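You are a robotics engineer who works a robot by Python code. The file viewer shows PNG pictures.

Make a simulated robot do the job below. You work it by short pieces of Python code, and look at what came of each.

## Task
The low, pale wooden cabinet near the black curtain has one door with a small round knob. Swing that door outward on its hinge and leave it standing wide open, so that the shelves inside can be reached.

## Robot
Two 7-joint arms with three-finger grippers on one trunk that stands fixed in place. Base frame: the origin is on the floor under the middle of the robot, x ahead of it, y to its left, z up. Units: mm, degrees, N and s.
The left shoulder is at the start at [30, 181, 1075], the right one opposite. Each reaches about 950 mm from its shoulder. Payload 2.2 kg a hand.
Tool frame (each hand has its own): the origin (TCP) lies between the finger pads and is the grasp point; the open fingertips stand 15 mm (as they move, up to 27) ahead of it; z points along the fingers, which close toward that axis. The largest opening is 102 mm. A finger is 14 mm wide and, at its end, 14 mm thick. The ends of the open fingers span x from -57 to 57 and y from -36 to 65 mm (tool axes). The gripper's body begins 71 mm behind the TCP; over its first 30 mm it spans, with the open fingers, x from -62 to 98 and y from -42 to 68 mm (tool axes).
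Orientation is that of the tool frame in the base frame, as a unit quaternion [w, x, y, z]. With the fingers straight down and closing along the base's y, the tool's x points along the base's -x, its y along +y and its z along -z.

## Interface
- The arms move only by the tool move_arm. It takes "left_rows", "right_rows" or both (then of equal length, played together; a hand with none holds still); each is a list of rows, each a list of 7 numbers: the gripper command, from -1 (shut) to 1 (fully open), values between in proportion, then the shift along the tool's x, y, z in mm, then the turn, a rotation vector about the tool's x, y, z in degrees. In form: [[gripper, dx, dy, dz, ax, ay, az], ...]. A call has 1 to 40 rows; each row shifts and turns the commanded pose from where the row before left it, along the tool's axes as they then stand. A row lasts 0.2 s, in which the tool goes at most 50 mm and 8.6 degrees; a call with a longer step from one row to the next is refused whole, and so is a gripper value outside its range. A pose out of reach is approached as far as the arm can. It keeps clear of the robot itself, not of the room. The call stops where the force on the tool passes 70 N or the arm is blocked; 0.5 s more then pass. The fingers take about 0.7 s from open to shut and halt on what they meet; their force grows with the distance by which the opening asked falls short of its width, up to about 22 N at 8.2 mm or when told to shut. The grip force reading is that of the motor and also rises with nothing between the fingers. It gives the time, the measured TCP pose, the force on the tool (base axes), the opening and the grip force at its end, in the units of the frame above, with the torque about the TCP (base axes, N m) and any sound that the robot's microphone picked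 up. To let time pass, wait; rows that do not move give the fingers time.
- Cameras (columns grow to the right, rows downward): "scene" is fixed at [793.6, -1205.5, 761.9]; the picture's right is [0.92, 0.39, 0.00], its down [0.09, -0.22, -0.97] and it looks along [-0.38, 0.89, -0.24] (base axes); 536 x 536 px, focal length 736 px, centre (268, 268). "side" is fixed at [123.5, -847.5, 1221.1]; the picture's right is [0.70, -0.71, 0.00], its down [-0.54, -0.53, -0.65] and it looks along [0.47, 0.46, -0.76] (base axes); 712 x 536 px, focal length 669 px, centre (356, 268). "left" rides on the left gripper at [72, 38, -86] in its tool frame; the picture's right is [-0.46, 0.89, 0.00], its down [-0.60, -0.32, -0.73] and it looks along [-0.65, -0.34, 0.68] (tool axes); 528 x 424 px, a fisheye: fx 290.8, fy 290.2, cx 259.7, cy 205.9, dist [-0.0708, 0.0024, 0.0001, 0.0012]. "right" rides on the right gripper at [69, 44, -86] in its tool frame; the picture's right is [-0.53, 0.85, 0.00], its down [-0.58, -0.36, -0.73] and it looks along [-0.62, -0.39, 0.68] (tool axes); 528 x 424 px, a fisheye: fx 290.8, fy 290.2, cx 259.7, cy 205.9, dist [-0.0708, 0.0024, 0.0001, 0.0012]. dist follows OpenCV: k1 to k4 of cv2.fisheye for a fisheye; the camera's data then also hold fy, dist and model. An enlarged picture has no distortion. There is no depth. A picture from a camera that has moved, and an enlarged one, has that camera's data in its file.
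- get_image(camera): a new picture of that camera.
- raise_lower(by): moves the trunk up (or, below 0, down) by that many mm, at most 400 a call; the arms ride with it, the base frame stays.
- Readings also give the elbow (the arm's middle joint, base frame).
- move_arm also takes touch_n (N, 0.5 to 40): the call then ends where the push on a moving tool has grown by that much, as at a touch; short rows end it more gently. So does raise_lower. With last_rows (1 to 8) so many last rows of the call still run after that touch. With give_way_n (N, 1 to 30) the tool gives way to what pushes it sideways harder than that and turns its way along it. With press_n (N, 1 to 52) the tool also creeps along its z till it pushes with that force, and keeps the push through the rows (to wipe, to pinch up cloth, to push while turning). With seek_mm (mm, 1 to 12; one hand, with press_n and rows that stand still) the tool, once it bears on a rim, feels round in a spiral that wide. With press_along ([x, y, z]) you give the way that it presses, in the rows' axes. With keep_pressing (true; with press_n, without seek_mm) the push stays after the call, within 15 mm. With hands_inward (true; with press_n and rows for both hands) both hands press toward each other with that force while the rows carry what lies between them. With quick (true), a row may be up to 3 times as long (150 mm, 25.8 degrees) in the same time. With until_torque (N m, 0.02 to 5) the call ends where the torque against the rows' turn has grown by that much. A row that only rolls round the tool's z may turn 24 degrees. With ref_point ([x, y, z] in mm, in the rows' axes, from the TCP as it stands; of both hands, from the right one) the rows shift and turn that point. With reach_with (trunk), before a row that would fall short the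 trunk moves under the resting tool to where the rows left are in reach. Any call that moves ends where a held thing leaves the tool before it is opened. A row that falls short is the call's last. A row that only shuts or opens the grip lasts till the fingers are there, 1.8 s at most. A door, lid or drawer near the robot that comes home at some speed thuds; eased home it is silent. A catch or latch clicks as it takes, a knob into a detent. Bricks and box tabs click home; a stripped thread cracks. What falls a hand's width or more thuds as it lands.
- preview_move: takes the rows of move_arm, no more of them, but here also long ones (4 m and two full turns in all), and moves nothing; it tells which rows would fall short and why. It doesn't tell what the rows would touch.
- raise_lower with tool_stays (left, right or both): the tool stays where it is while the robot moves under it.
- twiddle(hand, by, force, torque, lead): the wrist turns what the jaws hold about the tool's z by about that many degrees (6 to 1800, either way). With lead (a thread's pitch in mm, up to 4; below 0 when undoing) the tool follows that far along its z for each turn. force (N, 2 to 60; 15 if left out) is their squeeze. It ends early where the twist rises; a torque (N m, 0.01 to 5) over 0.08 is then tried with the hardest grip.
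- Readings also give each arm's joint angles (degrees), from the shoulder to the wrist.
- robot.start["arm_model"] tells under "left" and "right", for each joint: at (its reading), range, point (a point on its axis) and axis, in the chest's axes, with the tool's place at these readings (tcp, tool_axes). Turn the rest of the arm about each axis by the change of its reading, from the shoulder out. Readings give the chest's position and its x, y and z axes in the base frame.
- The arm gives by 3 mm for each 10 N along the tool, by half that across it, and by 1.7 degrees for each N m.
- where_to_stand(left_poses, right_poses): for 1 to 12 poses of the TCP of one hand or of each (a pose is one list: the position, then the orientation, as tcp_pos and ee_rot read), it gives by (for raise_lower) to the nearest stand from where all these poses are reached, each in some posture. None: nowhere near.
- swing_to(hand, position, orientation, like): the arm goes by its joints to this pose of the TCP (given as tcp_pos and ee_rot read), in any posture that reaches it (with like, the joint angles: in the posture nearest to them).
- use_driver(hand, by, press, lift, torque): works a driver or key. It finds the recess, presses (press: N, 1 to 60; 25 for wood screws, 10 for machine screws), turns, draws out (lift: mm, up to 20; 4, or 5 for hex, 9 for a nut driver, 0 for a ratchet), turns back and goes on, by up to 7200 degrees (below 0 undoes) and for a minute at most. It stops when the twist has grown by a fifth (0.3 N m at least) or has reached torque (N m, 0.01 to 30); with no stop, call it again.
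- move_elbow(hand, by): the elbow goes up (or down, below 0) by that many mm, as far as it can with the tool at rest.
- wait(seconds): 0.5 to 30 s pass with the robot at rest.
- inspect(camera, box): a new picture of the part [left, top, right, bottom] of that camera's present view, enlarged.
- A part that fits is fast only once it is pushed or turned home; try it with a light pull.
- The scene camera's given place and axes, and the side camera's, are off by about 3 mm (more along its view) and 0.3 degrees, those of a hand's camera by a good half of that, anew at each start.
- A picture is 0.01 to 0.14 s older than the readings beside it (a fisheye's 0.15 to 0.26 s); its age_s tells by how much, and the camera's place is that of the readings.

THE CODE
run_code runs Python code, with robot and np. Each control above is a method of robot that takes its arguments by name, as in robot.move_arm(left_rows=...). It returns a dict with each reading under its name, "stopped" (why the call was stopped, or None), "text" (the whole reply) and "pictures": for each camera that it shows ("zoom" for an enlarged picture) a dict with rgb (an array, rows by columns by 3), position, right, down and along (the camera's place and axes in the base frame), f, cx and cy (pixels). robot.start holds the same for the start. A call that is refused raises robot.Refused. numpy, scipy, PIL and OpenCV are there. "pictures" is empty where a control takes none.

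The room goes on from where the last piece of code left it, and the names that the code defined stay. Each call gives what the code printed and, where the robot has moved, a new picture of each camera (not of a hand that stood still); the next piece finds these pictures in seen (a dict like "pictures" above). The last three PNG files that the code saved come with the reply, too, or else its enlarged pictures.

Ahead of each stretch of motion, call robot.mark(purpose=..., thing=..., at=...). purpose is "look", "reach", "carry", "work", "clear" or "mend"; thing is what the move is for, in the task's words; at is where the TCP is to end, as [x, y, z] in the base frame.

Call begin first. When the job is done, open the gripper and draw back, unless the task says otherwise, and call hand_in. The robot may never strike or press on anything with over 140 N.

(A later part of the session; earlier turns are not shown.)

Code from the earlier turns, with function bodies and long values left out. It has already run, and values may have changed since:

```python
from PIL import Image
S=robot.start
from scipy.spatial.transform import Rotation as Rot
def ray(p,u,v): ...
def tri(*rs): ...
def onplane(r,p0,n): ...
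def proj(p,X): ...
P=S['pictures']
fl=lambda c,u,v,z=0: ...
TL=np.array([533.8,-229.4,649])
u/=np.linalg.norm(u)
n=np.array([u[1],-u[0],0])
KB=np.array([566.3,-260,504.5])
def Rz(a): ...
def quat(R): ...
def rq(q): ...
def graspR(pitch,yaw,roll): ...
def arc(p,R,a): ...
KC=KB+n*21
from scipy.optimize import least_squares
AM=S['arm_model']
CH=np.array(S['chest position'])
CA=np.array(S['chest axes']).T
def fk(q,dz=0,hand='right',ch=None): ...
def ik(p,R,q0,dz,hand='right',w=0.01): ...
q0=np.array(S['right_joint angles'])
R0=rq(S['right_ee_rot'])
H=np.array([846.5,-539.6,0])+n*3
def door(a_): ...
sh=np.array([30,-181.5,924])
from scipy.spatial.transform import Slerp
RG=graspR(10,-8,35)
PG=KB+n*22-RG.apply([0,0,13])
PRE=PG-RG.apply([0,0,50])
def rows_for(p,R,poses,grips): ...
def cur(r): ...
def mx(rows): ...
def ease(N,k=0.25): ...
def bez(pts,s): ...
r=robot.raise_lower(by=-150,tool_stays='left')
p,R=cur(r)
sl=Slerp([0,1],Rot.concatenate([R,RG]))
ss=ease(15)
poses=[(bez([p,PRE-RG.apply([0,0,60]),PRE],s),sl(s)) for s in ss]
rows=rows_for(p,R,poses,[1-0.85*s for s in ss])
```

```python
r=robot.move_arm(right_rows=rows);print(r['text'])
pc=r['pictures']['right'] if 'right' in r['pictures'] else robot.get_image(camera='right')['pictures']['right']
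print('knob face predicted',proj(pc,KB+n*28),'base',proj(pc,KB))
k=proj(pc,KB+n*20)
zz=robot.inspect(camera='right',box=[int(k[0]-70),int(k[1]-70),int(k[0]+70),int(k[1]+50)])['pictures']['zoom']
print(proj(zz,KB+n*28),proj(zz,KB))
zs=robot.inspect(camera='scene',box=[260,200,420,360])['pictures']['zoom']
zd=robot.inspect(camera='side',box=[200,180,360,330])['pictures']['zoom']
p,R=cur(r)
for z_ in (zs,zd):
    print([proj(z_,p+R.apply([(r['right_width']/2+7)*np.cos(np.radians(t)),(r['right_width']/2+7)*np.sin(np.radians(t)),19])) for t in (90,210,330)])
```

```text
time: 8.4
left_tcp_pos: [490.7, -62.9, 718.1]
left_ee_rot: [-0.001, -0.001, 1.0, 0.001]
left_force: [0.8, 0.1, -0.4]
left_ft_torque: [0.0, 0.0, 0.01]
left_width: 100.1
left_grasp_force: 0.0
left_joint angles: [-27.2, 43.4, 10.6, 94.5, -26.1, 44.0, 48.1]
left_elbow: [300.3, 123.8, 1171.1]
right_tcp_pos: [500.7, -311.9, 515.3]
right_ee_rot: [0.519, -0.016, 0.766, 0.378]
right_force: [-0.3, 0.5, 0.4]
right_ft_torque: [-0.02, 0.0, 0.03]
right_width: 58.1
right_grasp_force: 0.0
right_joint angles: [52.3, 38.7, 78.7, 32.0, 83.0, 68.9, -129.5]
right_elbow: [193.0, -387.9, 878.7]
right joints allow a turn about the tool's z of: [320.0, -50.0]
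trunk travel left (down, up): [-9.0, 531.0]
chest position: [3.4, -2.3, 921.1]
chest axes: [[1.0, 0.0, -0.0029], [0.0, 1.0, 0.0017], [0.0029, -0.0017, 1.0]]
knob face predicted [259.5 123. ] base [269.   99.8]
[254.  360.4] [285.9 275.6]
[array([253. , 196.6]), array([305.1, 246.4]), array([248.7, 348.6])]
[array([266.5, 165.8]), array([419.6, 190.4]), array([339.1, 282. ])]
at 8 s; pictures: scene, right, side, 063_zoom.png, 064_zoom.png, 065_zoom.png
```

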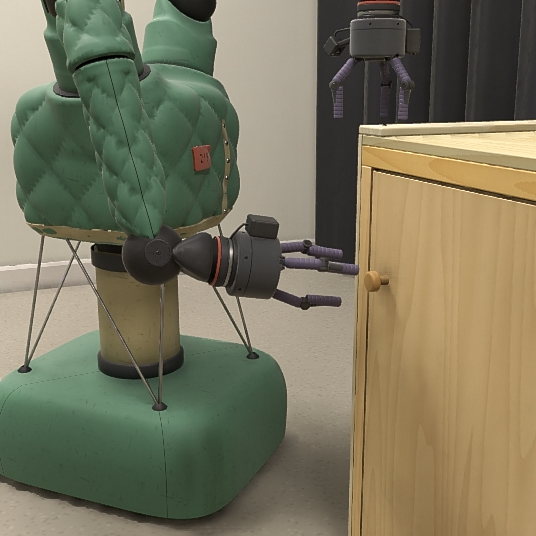

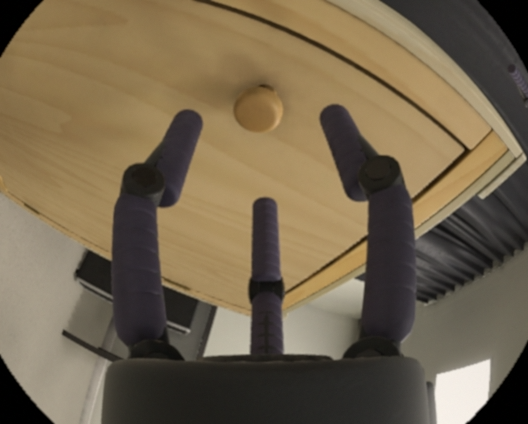

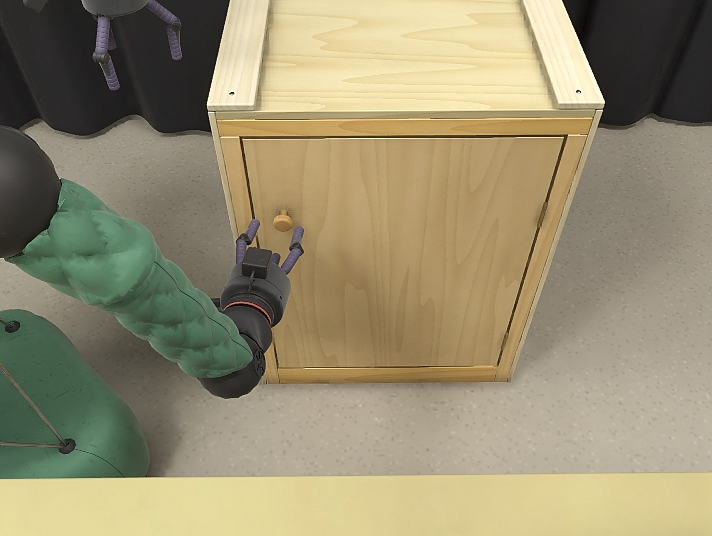

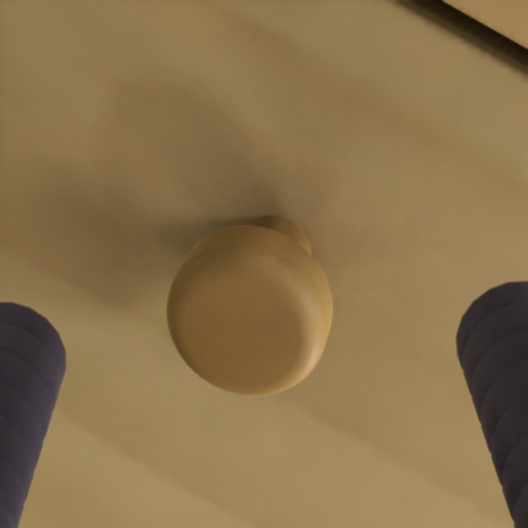

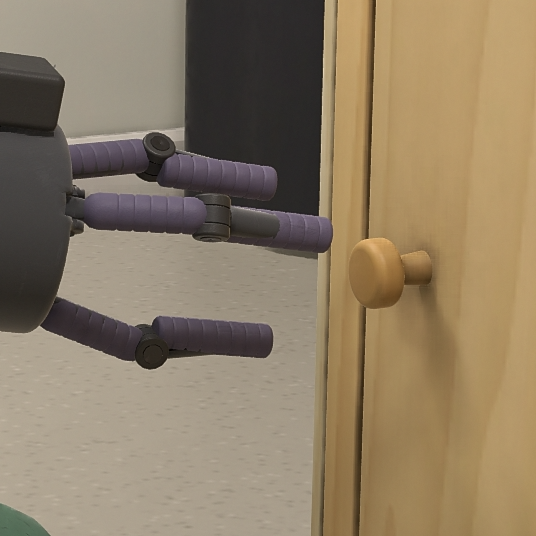

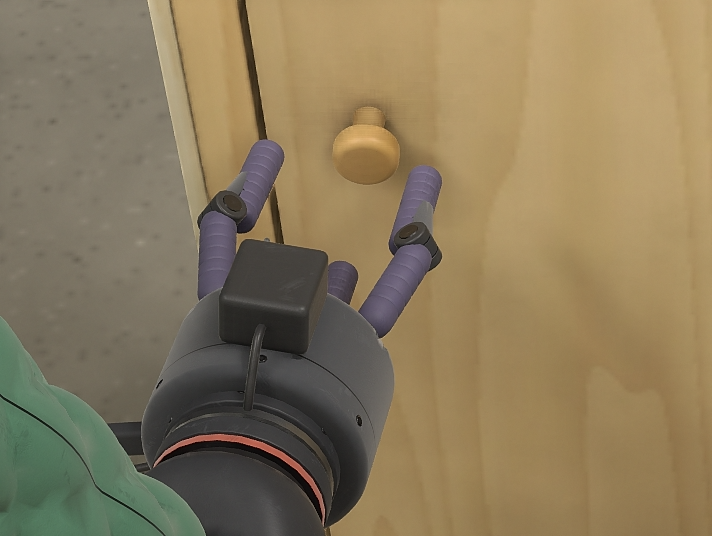

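```python
tips=[tri(ray(zs,*a_),ray(zd,*b_)) for a_,b_ in (((272,183),(270,151)),((327,234),(426,177)),((267,341),(344,271)))]
for t,e in tips: print(t,e,'tool',R.inv().apply(t-p),'door dist',(t-KB)@n)
kf,e=tri(ray(zs,365,274),ray(zd,366,165));print(kf,e,R.inv().apply(kf-p))
tc=np.mean([t for t,e in tips],0);print('tip centre tool',R.inv().apply(tc-p),'knob face rel tips',R.inv().apply(kf-tc))
# hand camera: head centre, size
o,d=ray(zz,250,310);ang=np.arccos(ray(zz,170,287)[1]@ray(zz,330,333)[1]);dist=14.3/np.sin(ang/2)
kh=o+d*dist;print('hand cam head centre',kh,dist,R.inv().apply(kh-p),' fixed:',KB+n*22.5,R.inv().apply(KB+n*22.5-p))
for px,t in (((188,117),330),((334,112),90),((265,204),210)):
    o,d=ray(pc,*px);print(t,[R.inv().apply(onplane((o,d),p+R.apply([0,0,zt]),R.apply([0,0,1]))-p) for zt in (24,27)])
```

```text
[ 506.2 -271.6  536.6] [1.6, 1.6] tool [-4.9 38.4 24.6] door dist 50.570661409620115
[ 544.  -322.5  530.7] [1.8, 1.8] tool [-36.3 -17.   24.9] door dist 60.1246654546651
[ 514.4 -299.2  478.7] [1.3, 1.3] tool [ 27.9 -17.3  24.7] door dist 64.38025504838667
[ 547.6 -279.   504.3] [2.2, 2.2] [-0.6 -2.3 58.2]
tip centre tool [-4.4  1.4 24.7] knob face rel tips [ 3.9 -3.7 33.5]
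hand cam head centre [ 551.  -271.7  500.6] 169.95208035778094 [ 3.5 -0.6 65.9]  fixed: [ 550.5 -276.   504.5] [-1.  -1.2 62.3]
330 [array([ 35.9, -15.8,  24. ]), array([ 34.9, -17.4,  27. ])]
90 [array([ 4.5, 38.7, 24. ]), array([ 2.7, 38.6, 27. ])]
210 [array([-28.8, -16.6,  24. ]), array([-31.5, -18.2,  27. ])]
at 8 s; pictures: none, as the robot has not moved
```

```python
step=np.array([2.5,-2.2,49.0])
robot.mark(purpose='reach',thing='small round knob of the cabinet door',at=[float(v) for v in p+R.apply(step)])
rows=[[0.15-0.06*(i+1)]+[float(v) for v in step/5]+[0,0,0] for i in range(5)]
r=robot.move_arm(right_rows=rows,touch_n=5);print(r['stopped'],r['right_tcp_pos'],r['right_force'])
r=robot.move_arm(right_rows=[[-1,0,0,0,0,0,0]]*2);print(r['text'])
zs=robot.inspect(camera='scene',box=[300,220,420,340])['pictures']['zoom']
zd=robot.inspect(camera='side',box=[220,170,340,290])['pictures']['zoom']
```

```text
None [539.7, -283.5, 504.0] [0.0, -0.1, 1.0]
time: 12.0
left_tcp_pos: [490.7, -62.8, 718.1]
left_ee_rot: [-0.001, -0.001, 1.0, 0.001]
left_force: [-0.8, 1.0, -0.3]
left_mean force: [-0.03, 0.07, 0.11]
left_ft_torque: [0.01, 0.01, 0.01]
left_width: 100.1
left_grasp_force: 0.0
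left_joint angles: [-27.2, 43.3, 10.6, 94.5, -26.1, 44.0, 48.1]
left_elbow: [300.3, 123.8, 1171.1]
right_tcp_pos: [539.5, -283.1, 502.3]
right_ee_rot: [0.517, -0.016, 0.768, 0.378]
right_force: [-1.0, 2.2, 0.1]
right_mean force: [-0.05, 0.05, -0.05]
right_ft_torque: [-0.14, 0.12, -0.09]
right_width: 24.8
right_grasp_force: 21.4
right_joint angles: [46.9, 44.3, 76.2, 28.9, 87.4, 66.0, -129.0]
right_elbow: [217.0, -371.7, 860.9]
right joints allow a turn about the tool's z of: [320.0, -50.0]
trunk travel left (down, up): [-9.0, 531.0]
chest position: [3.7, -2.3, 921.1]
chest axes: [[1.0, 0.0, -0.0033], [0.0, 1.0, 0.0017], [0.0033, -0.0017, 1.0]]
at 12 s; pictures: scene, right, side, 069_zoom.png, 070_zoom.png
```

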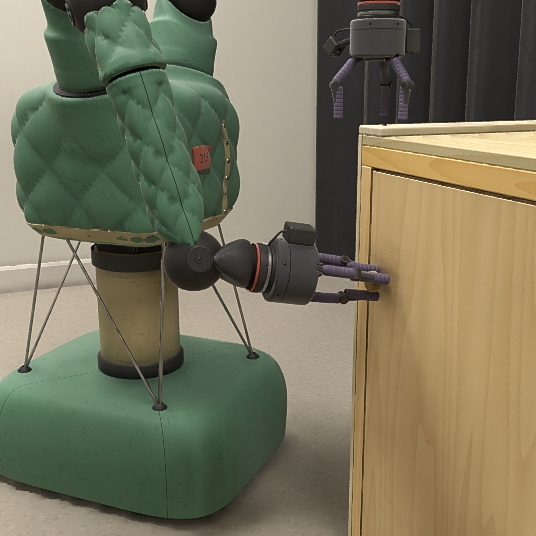

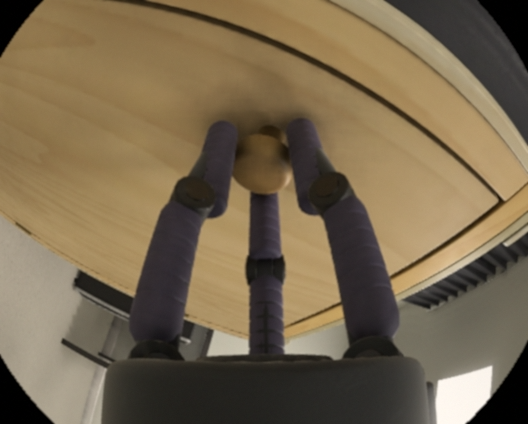

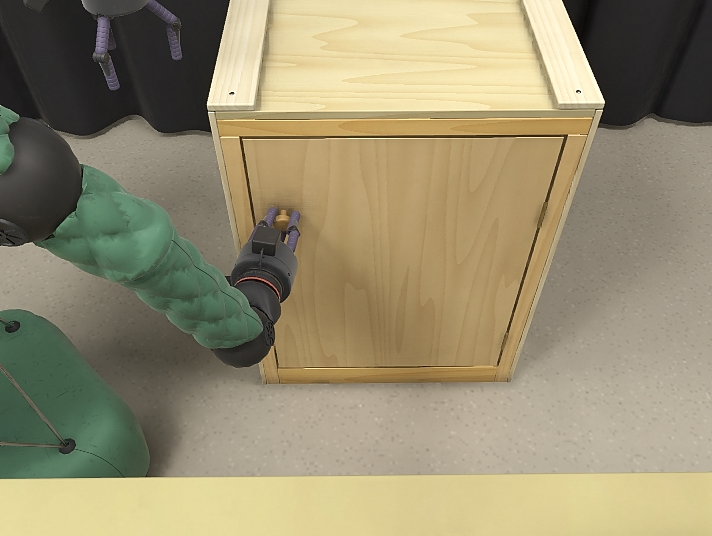

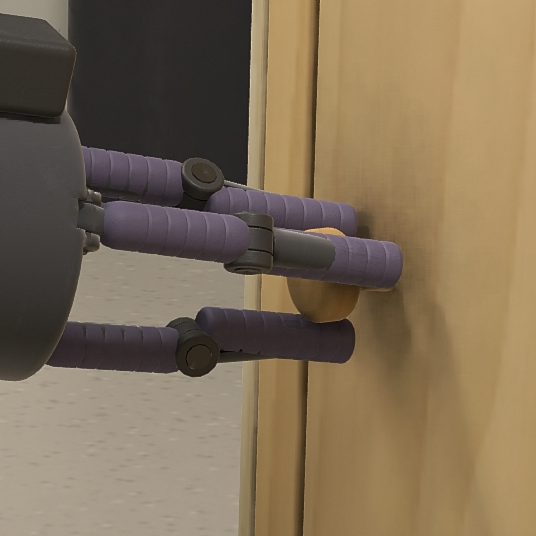

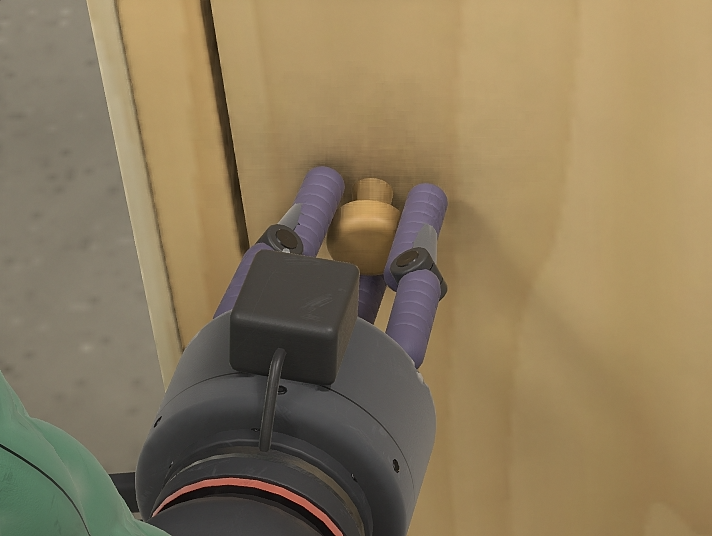

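```python
p,R=cur(r);pg,Rg=p.copy(),R
for A_ in (24,26,28):
    poses=[arc(p,R,A_*s) for s in ease(16,0.3)]
    e_,m_=door(A_);pe,Re=poses[-1];ax=np.cross([0,0,1],-m_)
    ext=[(pe+m_*20+[0,0,4],Rot.from_rotvec(ax*np.radians(4))*Re),(pe+m_*40+[0,0,20],Rot.from_rotvec(ax*np.radians(12))*Re)]
    rows=rows_for(p,R,poses+ext,[-1]*18)
    print(A_,mx(rows),robot.preview_move(right_rows=rows)['text'])
```

```text
24 (18, np.float64(25.61249694973134), np.float64(8.000000000000009)) every row is in reach
26 (18, np.float64(25.612496949731405), np.float64(7.999999999999996)) every row is in reach
28 (18, np.float64(25.61249694973137), np.float64(7.999999999999995)) every row is in reach
at 12 s; pictures: scene, side
```

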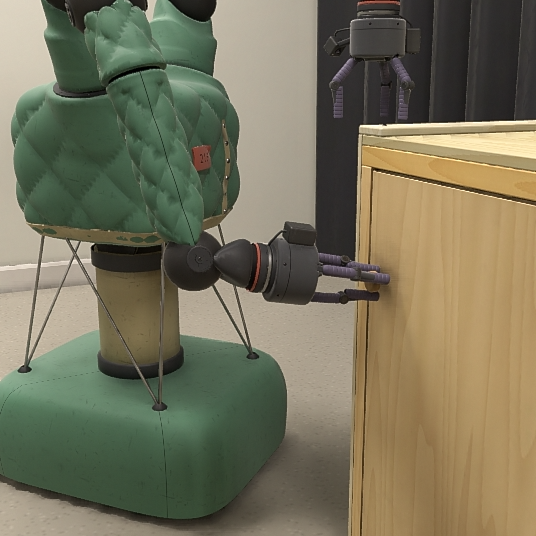

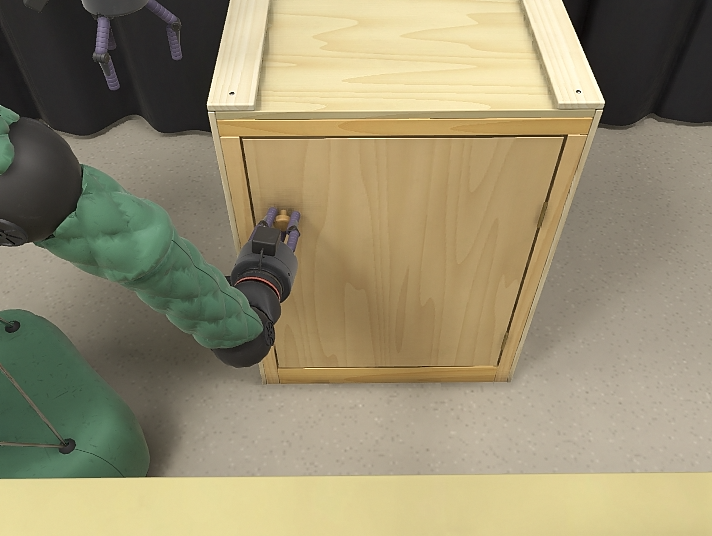

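```python
poses=[arc(p,R,26*s) for s in ease(16,0.3)]
rows=rows_for(p,R,poses,[-1]*16)
robot.mark(purpose='work',thing='cabinet door, pulled by its knob',at=[float(v) for v in poses[-1][0]])
r=robot.move_arm(right_rows=rows,give_way_n=8);print(r['text'],poses[-1][0],np.round(quat(poses[-1][1]),3).tolist())
```

```text
time: 15.8
left_tcp_pos: [490.7, -62.8, 718.0]
left_ee_rot: [-0.001, -0.001, 1.0, 0.001]
left_force: [0.2, 0.6, 0.0]
left_ft_torque: [-0.01, 0.02, -0.03]
left_width: 100.1
left_grasp_force: 0.0
left_joint angles: [-27.2, 43.3, 10.7, 94.5, -26.1, 44.0, 48.0]
left_elbow: [302.5, 125.3, 1174.5]
right_tcp_pos: [456.6, -444.0, 503.9]
right_ee_rot: [0.42, -0.188, 0.744, 0.483]
right_force: [0.2, 0.3, 0.8]
right_ft_torque: [-0.11, 0.01, 0.11]
right_width: 24.8
right_grasp_force: 21.6
right_joint angles: [60.1, 70.3, 38.1, 15.8, 50.3, 95.8, -109.3]
right_elbow: [200.6, -448.0, 788.7]
right joints allow a turn about the tool's z of: [290.0, -60.0]
trunk travel left (down, up): [-9.0, 531.0]
chest position: [3.4, -2.7, 921.1]
chest axes: [[1.0, 0.0, -0.003], [0.0, 1.0, 0.0022], [0.003, -0.0022, 1.0]] [ 457.  -442.9  502.3] [0.419, -0.188, 0.745, 0.485]
at 16 s; pictures: scene, right, side
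```

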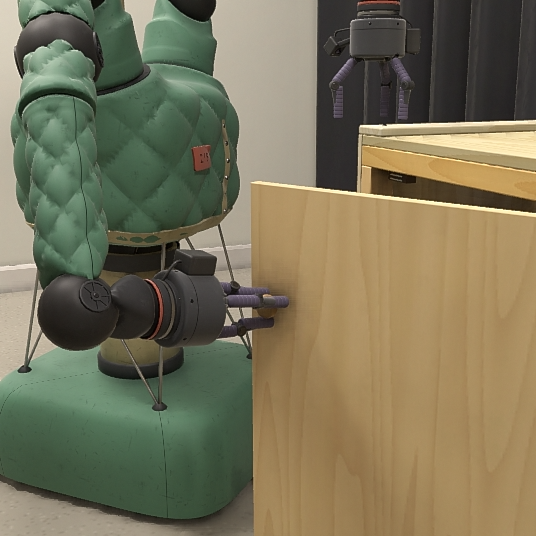

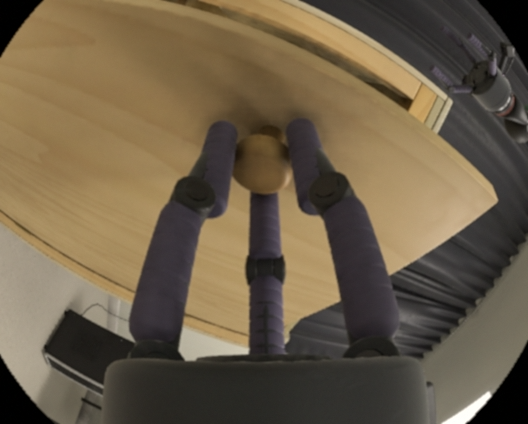

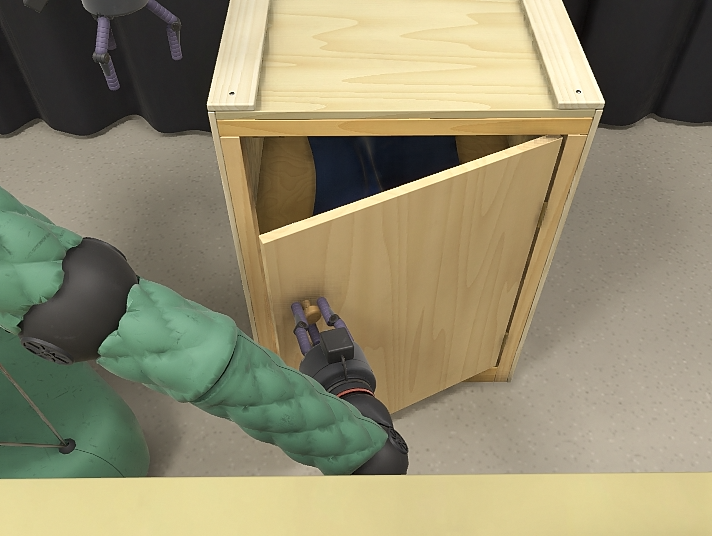

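```python
Q=seen
def dco(X,a_):
    e_,m_=door(a_);v=np.array(X)-H;return np.array([v@e_,v@m_,v[2]])
X,e=tri(ray(Q['scene'],251,184),ray(Q['side'],263,244));print(X,e,dco(X,26))
print('inner corner',dco(onplane(ray(Q['side'],260,235),X,[0,0,1]),26))
p,R=cur(r);e_,m_=door(26);Zu=np.array([0,0,1.])
print('tcp',dco(p,26),'tip',dco(p+R.apply([0,0,27]),26))
def align(R,z):
    z0=R.apply([0,0,1]);c=np.cross(z0,z);return Rot.from_rotvec(c/np.linalg.norm(c)*np.arctan2(np.linalg.norm(c),z0@z))*R
RV=align(R,-Zu)
def push_pose(a_,gap=0):
    e_,m_=door(a_);tilt=np.interp(a_,[26,100],[12,56]);rad=np.interp(a_,[26,60,100],[385,370,345])
    z=m_*np.sin(np.radians(tilt))-Zu*np.cos(np.radians(tilt))
    off=16+gap+7+8*np.cos(np.radians(tilt))      # door thickness, finger radius, spread of the shut fingers
    c=H+e_*rad-m_*off+Zu*618                     # centre of the fingertip rounds
    return c-z*19,align(RV,z)
P1,R1=push_pose(26,gap=18)
W=lambda a,b,c:H+e_*a+m_*b+Zu*c
from scipy.interpolate import PchipInterpolator
d0=dco(p,26);d1=dco(P1,26);print(d0,d1,(R.inv()*R1).magnitude()*57.3)
ks=[0,2,4,7,10,12,14,16,18]
kp=[d0,[394,58,509],[393,76,535],[391,74,612],[389,52,682],[388,12,708],[386,-32,703],[385,-52,668],d1]
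kr=[0,.04,.14,.38,.62,.78,.91,.98,1]
fp=PchipInterpolator(ks,np.array(kp,float));fr=PchipInterpolator(ks,kr);sl=Slerp([0,1],Rot.concatenate([R,R1]))
tr=[(W(*fp(i)),sl(min(1,float(fr(i))))) for i in range(1,19)]
gr=[0.0]*3+list(np.linspace(-0.15,-0.9,6))+[-0.9]*9
for (pp,RR),g in zip(tr,gr):
    w=(g+1)*51/2+14
    tipsd=[dco(pp+RR.apply([w*np.cos(t),w*np.sin(t),27]),26) for t in np.radians([90,210,330])]
    box=dco(pp+RR.apply([-62,42,-71]),26);cam=dco(pp+RR.apply([98,68,-71]),26);wr=pp+RR.apply([0,0,-228])
    print(round(g,2),'tips m',np.array(tipsd)[:,1],'zmin',np.array(tipsd)[:,2].min().round(),'box',box,'cam',cam,'wrist from cab',round((wr-TL)@n),round(wr[2]))
rows=rows_for(p,R,tr,gr);print(mx(rows))
pu=[push_pose(a_) for a_ in np.linspace(26,100,20)]
print(robot.preview_move(right_rows=rows_for(p,R,tr+pu,gr+[-0.9]*20))['text'])
```

```text
[ 428.8 -395.5  643.8] [1.2, 1.2] [440.6  -4.8 643.8]
inner corner [439.2 -18.5 643.8]
tcp [398.6  32.2 503.9] tip [394.9   5.9 499.1]
[398.6  32.2 503.9] [385.  -52.8 636.6] 91.56340404354992
0.0 tips m [10.9 21.7 27.4] zmin 461.0 box [402.5 100.2 593. ] cam [517.3 107.6 478.9] wrist from cab 430 551
0.0 tips m [22.1 33.1 41. ] zmin 464.0 box [400.4 108.4 598.8] cam [515.8 120.4 485.7] wrist from cab 438 564
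0.0 tips m [32.8 44.2 55.7] zmin 473.0 box [399.1 113.9 611.9] cam [515.4 133.3 500.7] wrist from cab 445 589
-0.15 tips m [39.3 50.1 64.9] zmin 492.0 box [397.6 111.6 631.8] cam [515.2 140.9 524.2] wrist from cab 443 625
-0.3 tips m [39.9 50.  67.7] zmin 516.0 box [395.6 100.1 657.3] cam [514.8 141.1 555.4] wrist from cab 432 670
-0.45 tips m [40.9 50.3 70.3] zmin 546.0 box [393.2  85.9 687.5] cam [514.2 139.7 594. ] wrist from cab 415 723
-0.6 tips m [42.6 51.1 71.8] zmin 576.0 box [390.8  71.  715.2] cam [513.4 136.5 631.7] wrist from cab 395 774
-0.75 tips m [42.4 49.8 69.7] zmin 604.0 box [388.5  54.2 739.3] cam [512.4 129.4 666.7] wrist from cab 370 818
-0.9 tips m [38.9 45.1 62.9] zmin 630.0 box [386.2  33.6 761. ] cam [511.2 117.1 700.5] wrist from cab 340 859
-0.9 tips m [31.1 37.4 56.5] zmin 651.0 box [383.9  11.  776.5] cam [510.  101.1 729. ] wrist from cab 306 892
-0.9 tips m [16.5 22.9 43. ] zmin 669.0 box [381.9 -18.5 787.4] cam [508.8  76.7 754.1] wrist from cab 263 919
-0.9 tips m [-2.9  3.5 24.2] zmin 679.0 box [379.9 -51.4 789. ] cam [507.4  46.8 769.6] wrist from cab 217 934
-0.9 tips m [-23.8 -17.4   3.6] zmin 679.0 box [377.7 -83.9 779.8] cam [505.6  15.5 773.4] wrist from cab 170 934
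-0.9 tips m [-41.4 -35.1 -14.1] zmin 675.0 box [ 375.8 -110.6  769.1] cam [503.8 -11.2 773.4] wrist from cab 132 930
-0.9 tips m [-52.8 -46.5 -25.6] zmin 660.0 box [ 374.6 -128.1  749.1] cam [502.5 -29.3 761.2] wrist from cab 105 914
-0.9 tips m [-58.3 -52.  -31.3] zmin 639.0 box [ 373.9 -137.4  724.8] cam [501.8 -39.4 741.9] wrist from cab 89 892
-0.9 tips m [-58.3 -52.  -31.4] zmin 623.0 box [ 373.7 -139.2  706.8] cam [501.6 -41.6 726.4] wrist from cab 84 875
-0.9 tips m [-58.2 -51.9 -31.4] zmin 608.0 box [ 373.6 -139.9  690.6] cam [501.5 -42.5 711.3] wrist from cab 82 860
(18, np.float64(27.905770291674894), np.float64(7.719120413150975))
every row is in reach
at 16 s; pictures: scene, side
```

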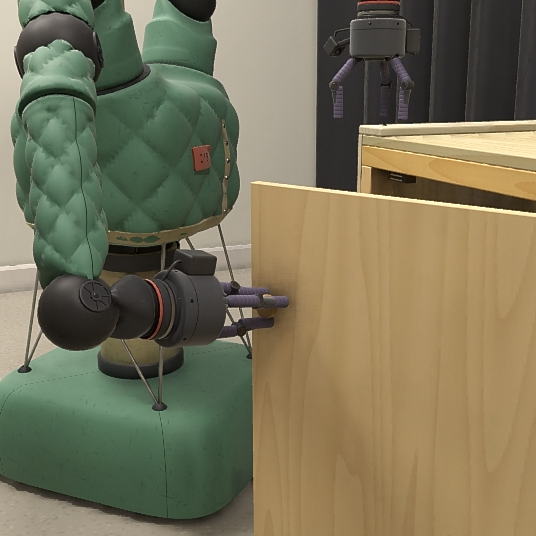

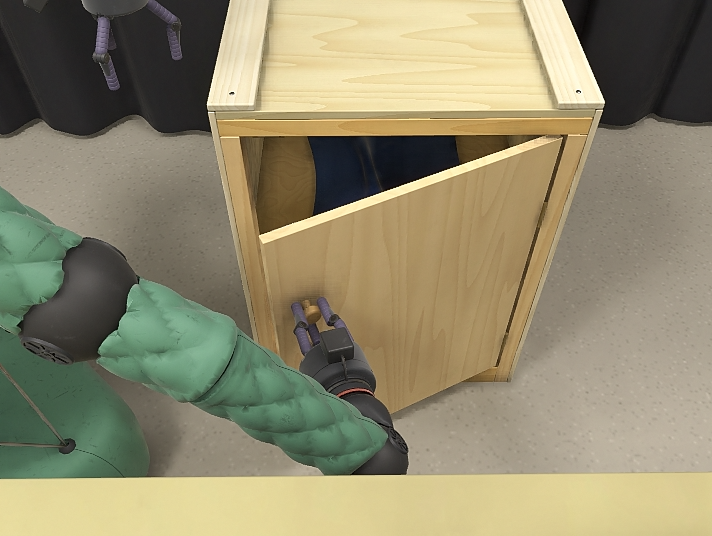

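```python
def push_pose(a_,gap=0):
    e_,m_=door(a_);tilt=np.interp(a_,[26,100],[10,56]);rad=np.interp(a_,[26,60,100],[398,378,345])
    z=m_*np.sin(np.radians(tilt))-Zu*np.cos(np.radians(tilt))
    off=18+gap+7+8*np.cos(np.radians(tilt))
    c=H+e_*rad-m_*off+Zu*np.interp(a_,[26,100],[620,612])
    return c-z*19,align(RV,z)
P1,R1=push_pose(26,gap=17);d1=dco(P1,26)
kp=[d0,[396,58,509],[396,76,535],[396,74,612],[397,52,682],[398,12,706],[398,-34,702],[398,-53,668],d1]
fp=PchipInterpolator(ks,np.array(kp,float));sl=Slerp([0,1],Rot.concatenate([R,R1]))
tr=[(W(*fp(i)),sl(min(1,float(fr(i))))) for i in range(1,19)]
gr=[0.1]*3+list(np.linspace(-0.15,-1,6))+[-1]*9
robot.mark(purpose='clear',thing='small round knob of the cabinet door',at=[float(v) for v in p])
r=robot.move_arm(right_rows=[[0.1,0,0,0,0,0,0]]);print(r['right_width'],r['right_force'])
if r['right_width']>45:
    p,R=cur(r);rows=rows_for(p,R,tr,gr);print(mx(rows))
    robot.mark(purpose='reach',thing='inner face of the cabinet door',at=[float(v) for v in P1])
    r=robot.move_arm(right_rows=rows);print(r['text'],P1)
```

```text
53.9 [-0.1, 0.0, 0.9]
(18, np.float64(27.89726250171193), np.float64(7.551853644072372))
time: 20.9
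left_tcp_pos: [490.8, -62.9, 718.1]
left_ee_rot: [-0.001, -0.001, 1.0, 0.001]
left_force: [0.1, 0.1, 0.2]
left_ft_torque: [0.01, 0.01, -0.01]
left_width: 100.1
left_grasp_force: 0.1
left_joint angles: [-27.3, 41.2, 15.1, 91.8, -25.9, 44.4, 47.9]
left_elbow: [297.1, 125.4, 1171.0]
right_tcp_pos: [484.2, -363.1, 638.9]
right_ee_rot: [-0.046, -0.243, 0.966, -0.073]
right_force: [-0.2, -0.4, -0.2]
right_ft_torque: [0.02, -0.03, 0.02]
right_width: 0.0
right_grasp_force: 21.5
right_joint angles: [18.5, 3.1, 73.6, 54.0, -39.3, 49.6, -20.1]
right_elbow: [222.2, -305.4, 1082.0]
right joints allow a turn about the tool's z of: [200.0, -160.0]
trunk travel left (down, up): [-9.0, 531.0]
chest position: [3.7, -2.0, 921.6]
chest axes: [[1.0, 0.0, -0.0032], [0.0, 1.0, 0.0014], [0.0032, -0.0014, 1.0]] [ 484.7 -363.3  638.7]
at 21 s; pictures: scene, right, side
```

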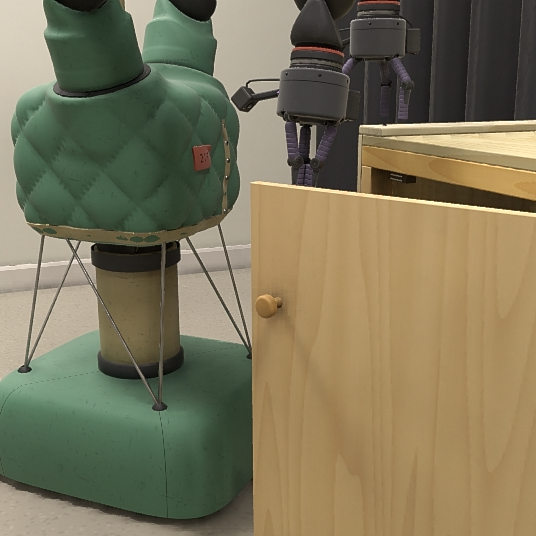

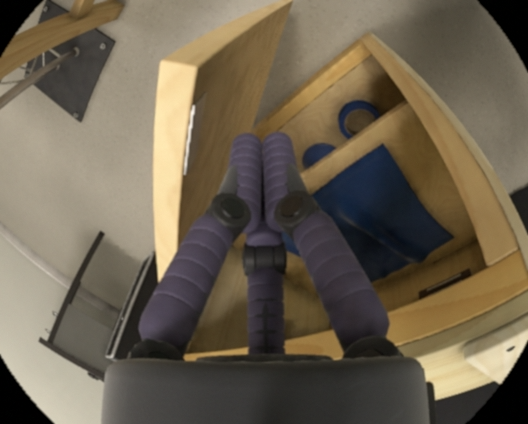

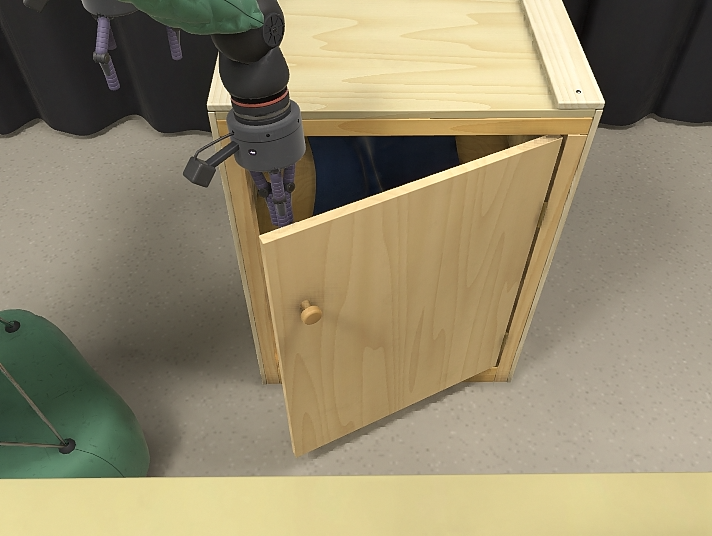

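```python
p,R=cur(r)
angs=23.6+(84-23.6)*ease(26,0.25)
pu=[push_pose(a_) for a_ in angs];rows=rows_for(p,R,pu,[-1]*len(pu));print(mx(rows))
pu2=[push_pose(a_) for a_ in np.linspace(84,100,17)[1:]]
print('max cam dist',max((pp+RR.apply([105,70,-80])-TL)@n for pp,RR in pu+pu2))
pv=robot.preview_move(right_rows=rows_for(p,R,pu+pu2[1::2],[-1]*40))['text'];print(pv)
if pv.startswith('every row is in reach'):
    robot.mark(purpose='work',thing='cabinet door, swung wide open',at=[float(v) for v in pu2[-1][0]])
    r=robot.move_arm(right_rows=rows);print(r['stopped'],r['time'],r['right_tcp_pos'],pu[-1][0],r['right_force'],r['right_joint angles'],r['right_elbow'])
    if r['stopped'] is None and np.linalg.norm(r['right_force'])<6:
        p,R=cur(r)
        r=robot.move_arm(right_rows=rows_for(p,R,pu2,[-1]*len(pu2)),touch_n=5)
    print(r['text'],pu2[-1][0])
```

```text
(26, np.float64(20.68617762975178), np.float64(2.8481561581670456))
max cam dist 437.1011194724698
every row is in reach
None 26.4 [540.1, -733.7, 626.3] [ 539.  -734.   626.9] [0.6, 0.3, -0.9] [47.8, 26.6, 63.7, 24.6, -73.8, 10.2, -14.6] [209.3, -415.1, 980.8]
time: 31.6
left_tcp_pos: [490.7, -62.9, 718.1]
left_ee_rot: [-0.001, -0.001, 1.0, 0.001]
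left_force: [0.5, 0.3, -0.3]
left_ft_torque: [-0.02, -0.01, 0.01]
left_width: 100.1
left_grasp_force: 0.0
left_joint angles: [-27.1, 41.1, 15.1, 91.9, -25.9, 44.3, 47.8]
left_elbow: [299.0, 125.3, 1169.9]
right_tcp_pos: [609.9, -799.2, 622.4]
right_ee_rot: [0.31, -0.214, 0.857, -0.353]
right_force: [-0.3, 0.5, -0.4]
right_ft_torque: [0.03, -0.01, -0.03]
right_width: 0.0
right_grasp_force: 21.4
right_joint angles: [51.8, 58.8, 13.4, 41.3, -74.8, -8.5, -8.9]
right_elbow: [245.0, -482.6, 941.2]
right joints allow a turn about the tool's z of: [190.0, -230.0]
trunk travel left (down, up): [-9.0, 531.0]
chest position: [2.2, -2.1, 923.2]
chest axes: [[1.0, 0.0, -0.0032], [0.0, 1.0, 0.0025], [0.0032, -0.0025, 1.0]] [ 610.5 -799.4  622.6]
at 32 s; pictures: scene, right, side
```

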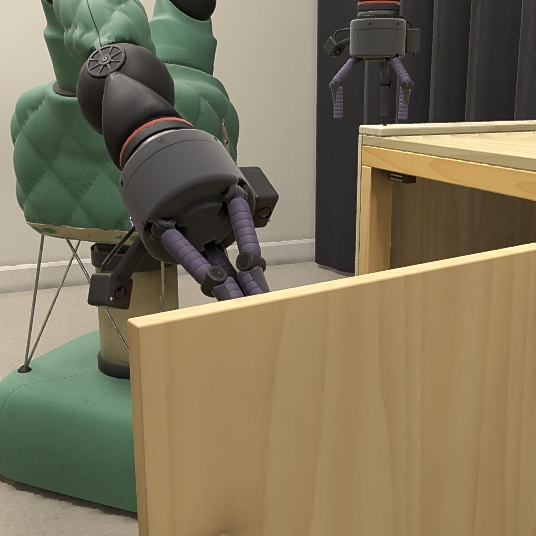

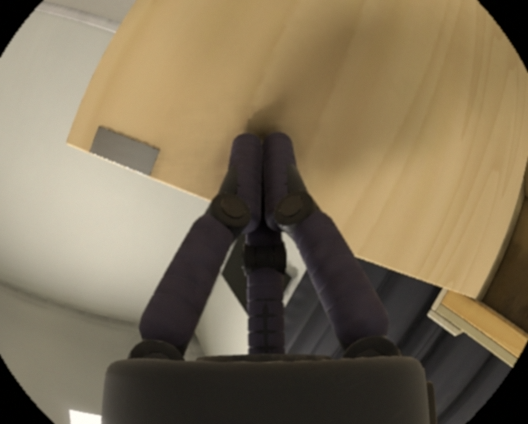

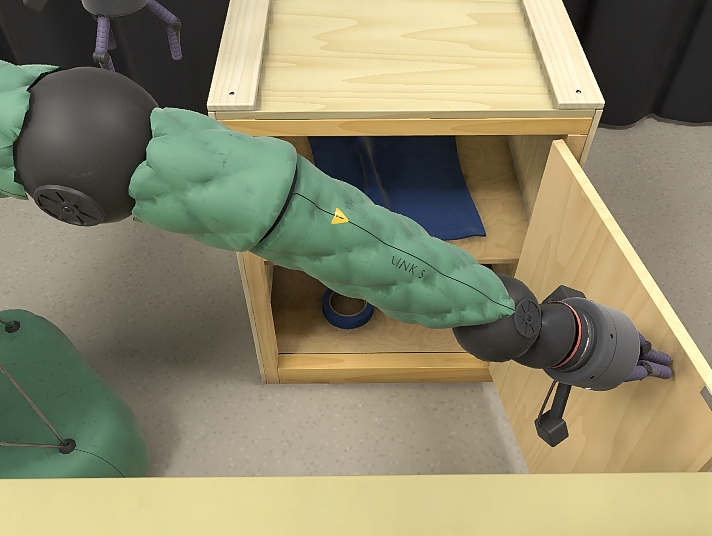

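```python
def ang_from(pic,a_,b_):
    X=onplane(ray(pic,*a_),[0,0,646],[0,0,1]);Y=onplane(ray(pic,*b_),[0,0,646],[0,0,1])
    return [round(float(np.degrees(np.arctan2(v@n,v@-u))),1) for v in (X-H,X-Y)]
before=seen['scene'];an=ang_from(before,(139,326),(535,250));print('door angle',an)
p,R=cur(r);PE=np.array([400,-480,720.])
sl=Slerp([0,1],Rot.concatenate([R,RV]));ss=ease(14,0.3)
poses=[(bez([p,p-R.apply([0,0,150]),PE],s),sl(s)) for s in ss]
gr=[-1,-1,-1,-1]+list(np.linspace(-0.7,1,7))+[1]*3
rows=rows_for(p,R,poses,gr);pv=robot.preview_move(right_rows=rows)['text'];print(mx(rows),pv)
if an[0]>94 and pv.startswith('every row is in reach'):
    robot.mark(purpose='clear',thing='cabinet door',at=[float(v) for v in PE])
    r=robot.move_arm(right_rows=rows);print(r['text'])
    after=robot.get_image(camera='scene')['pictures']['scene']
    Image.fromarray(np.hstack([before['rgb'][280:400,90:210],after['rgb'][280:400,90:210]])).resize((960,480),Image.LANCZOS).save('cmp.png')
```

```text
door angle [101.4, 101.5]
(14, np.float64(47.479789601585736), np.float64(5.710164007055611)) right hand would fall short: row 6, 7, 8, 9, 10, 11, 12, 13 (row 6: joint 5 at its end (1 is at the shoulder); short by 36.0 mm and 6.0 degrees; another posture of the arm reaches the last pose; with reach_with the robot looks for a place from which the rows are in reach)
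at 32 s; pictures: scene, side
```

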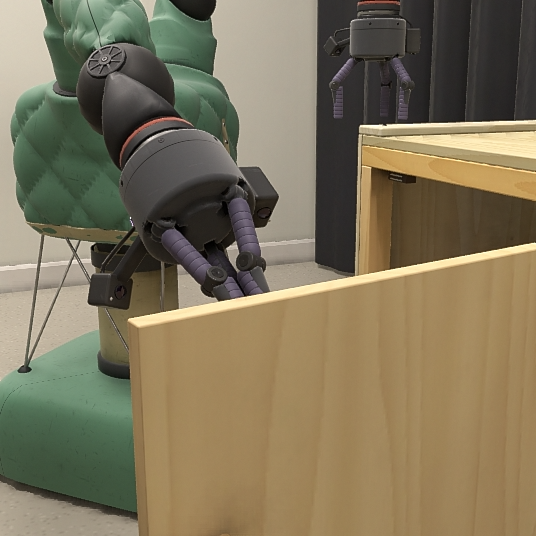

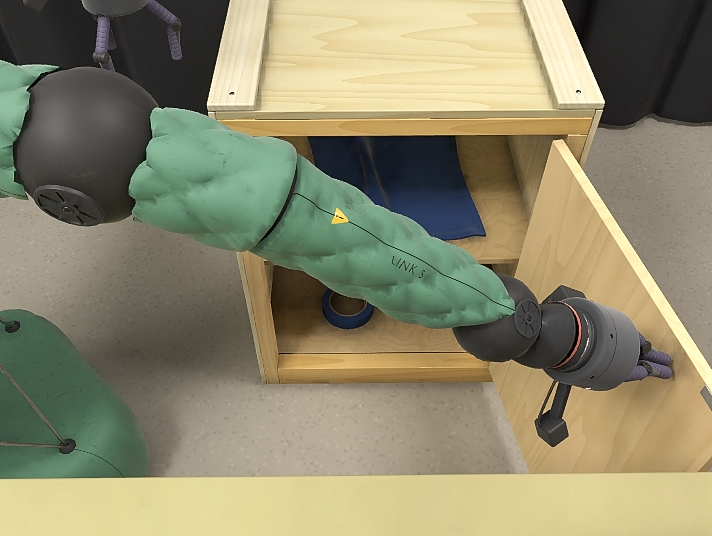

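```python
opts={}
for nm,PE,RE in (('keep',[450,-590,690],R),('keep2',[440,-580,650],R),('a70',[430,-560,680],push_pose(70)[1]),('a55',[420,-520,690],push_pose(55)[1])):
    PE=np.array(PE,float);sl=Slerp([0,1],Rot.concatenate([R,RE]));ss=ease(13,0.3)
    poses=[(bez([p,p-R.apply([0,0,90]),PE],s),sl(s)) for s in ss]
    gr=[-1]*4+list(np.linspace(-0.7,1,6))+[1]*3
    rows=rows_for(p,R,poses,gr);opts[nm]=(PE,rows)
    print(nm,mx(rows),round(max((pp+RR.apply([105,70,-80])-TL)@n for pp,RR in poses)),robot.preview_move(right_rows=rows)['text'])
```

```text
keep (13, np.float64(35.33818207320483), np.float64(0.0)) 436 every row is in reach
keep2 (13, np.float64(37.052775743980945), np.float64(0.0)) 436 every row is in reach
a70 (13, np.float64(40.77739341725511), np.float64(3.2771107876002348)) 436 every row is in reach
a55 (13, np.float64(47.107762797039754), np.float64(4.503785076491316)) 435 every row is in reach
at 32 s; pictures: scene, side
```

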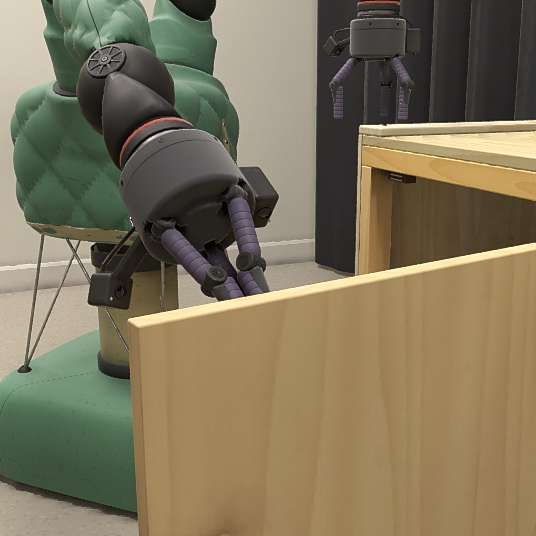

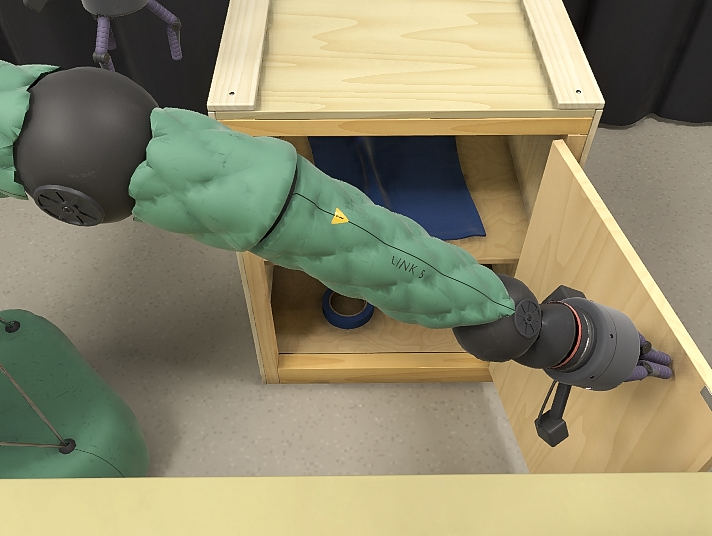

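```python
PE,rows=opts['keep']
robot.mark(purpose='clear',thing='cabinet door',at=[float(v) for v in PE])
r=robot.move_arm(right_rows=rows);print(r['text'])
after=robot.get_image(camera='scene')['pictures']['scene']
Image.fromarray(np.hstack([before['rgb'][280:400,90:210],after['rgb'][280:400,90:210]])).resize((960,480),Image.LANCZOS).save('cmp.png')
```

```text
time: 35.6
left_tcp_pos: [490.8, -62.9, 718.1]
left_ee_rot: [-0.001, -0.001, 1.0, 0.001]
left_force: [-0.9, 1.2, -0.3]
left_ft_torque: [0.01, 0.0, 0.02]
left_width: 100.1
left_grasp_force: 0.1
left_joint angles: [-27.2, 41.3, 15.1, 91.7, -25.9, 44.4, 47.8]
left_elbow: [296.7, 123.3, 1171.7]
right_tcp_pos: [448.5, -591.4, 690.0]
right_ee_rot: [0.309, -0.215, 0.856, -0.356]
right_force: [0.8, -1.2, -0.5]
right_ft_torque: [-0.03, -0.02, -0.01]
right_width: 99.9
right_grasp_force: 0.1
right_joint angles: [50.5, -19.7, 89.9, 61.1, -19.3, -21.4, -65.1]
right_elbow: [111.3, -341.1, 1083.6]
right joints allow a turn about the tool's z of: [240.0, -110.0]
trunk travel left (down, up): [-9.0, 531.0]
chest position: [2.9, -1.9, 923.0]
chest axes: [[1.0, 0.0, -0.0026], [0.0, 1.0, 0.0017], [0.0026, -0.0017, 1.0]]
at 36 s; pictures: scene, right, side, cmp.png
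```

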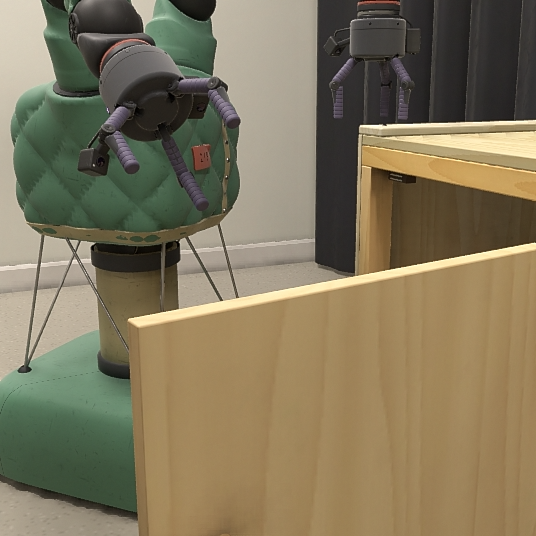

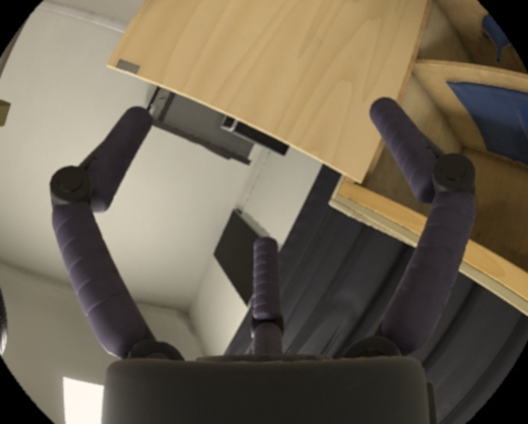

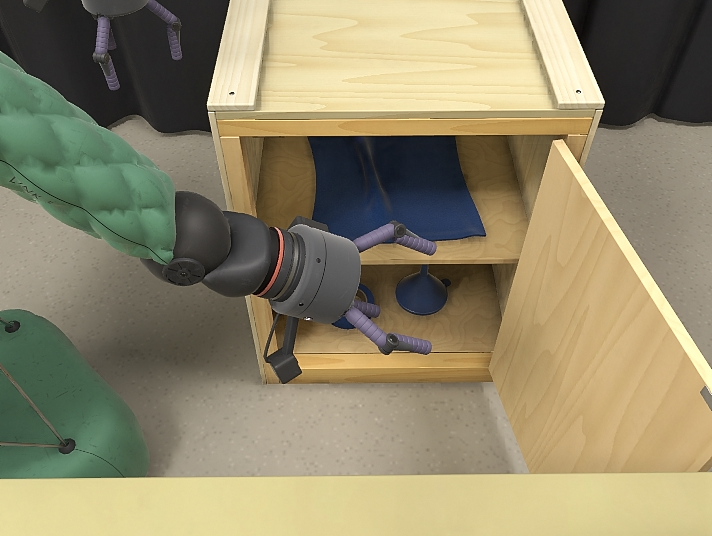

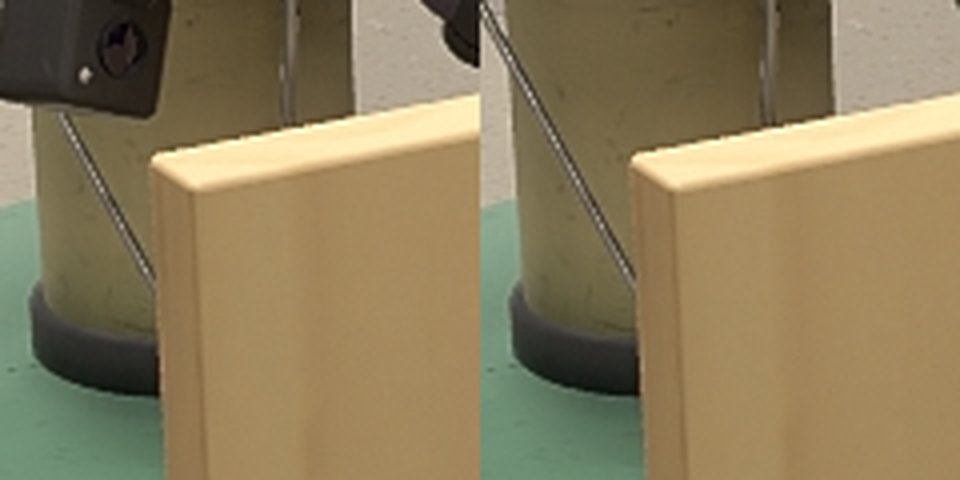

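Request:
hand_in()

```text
Handed in.
```

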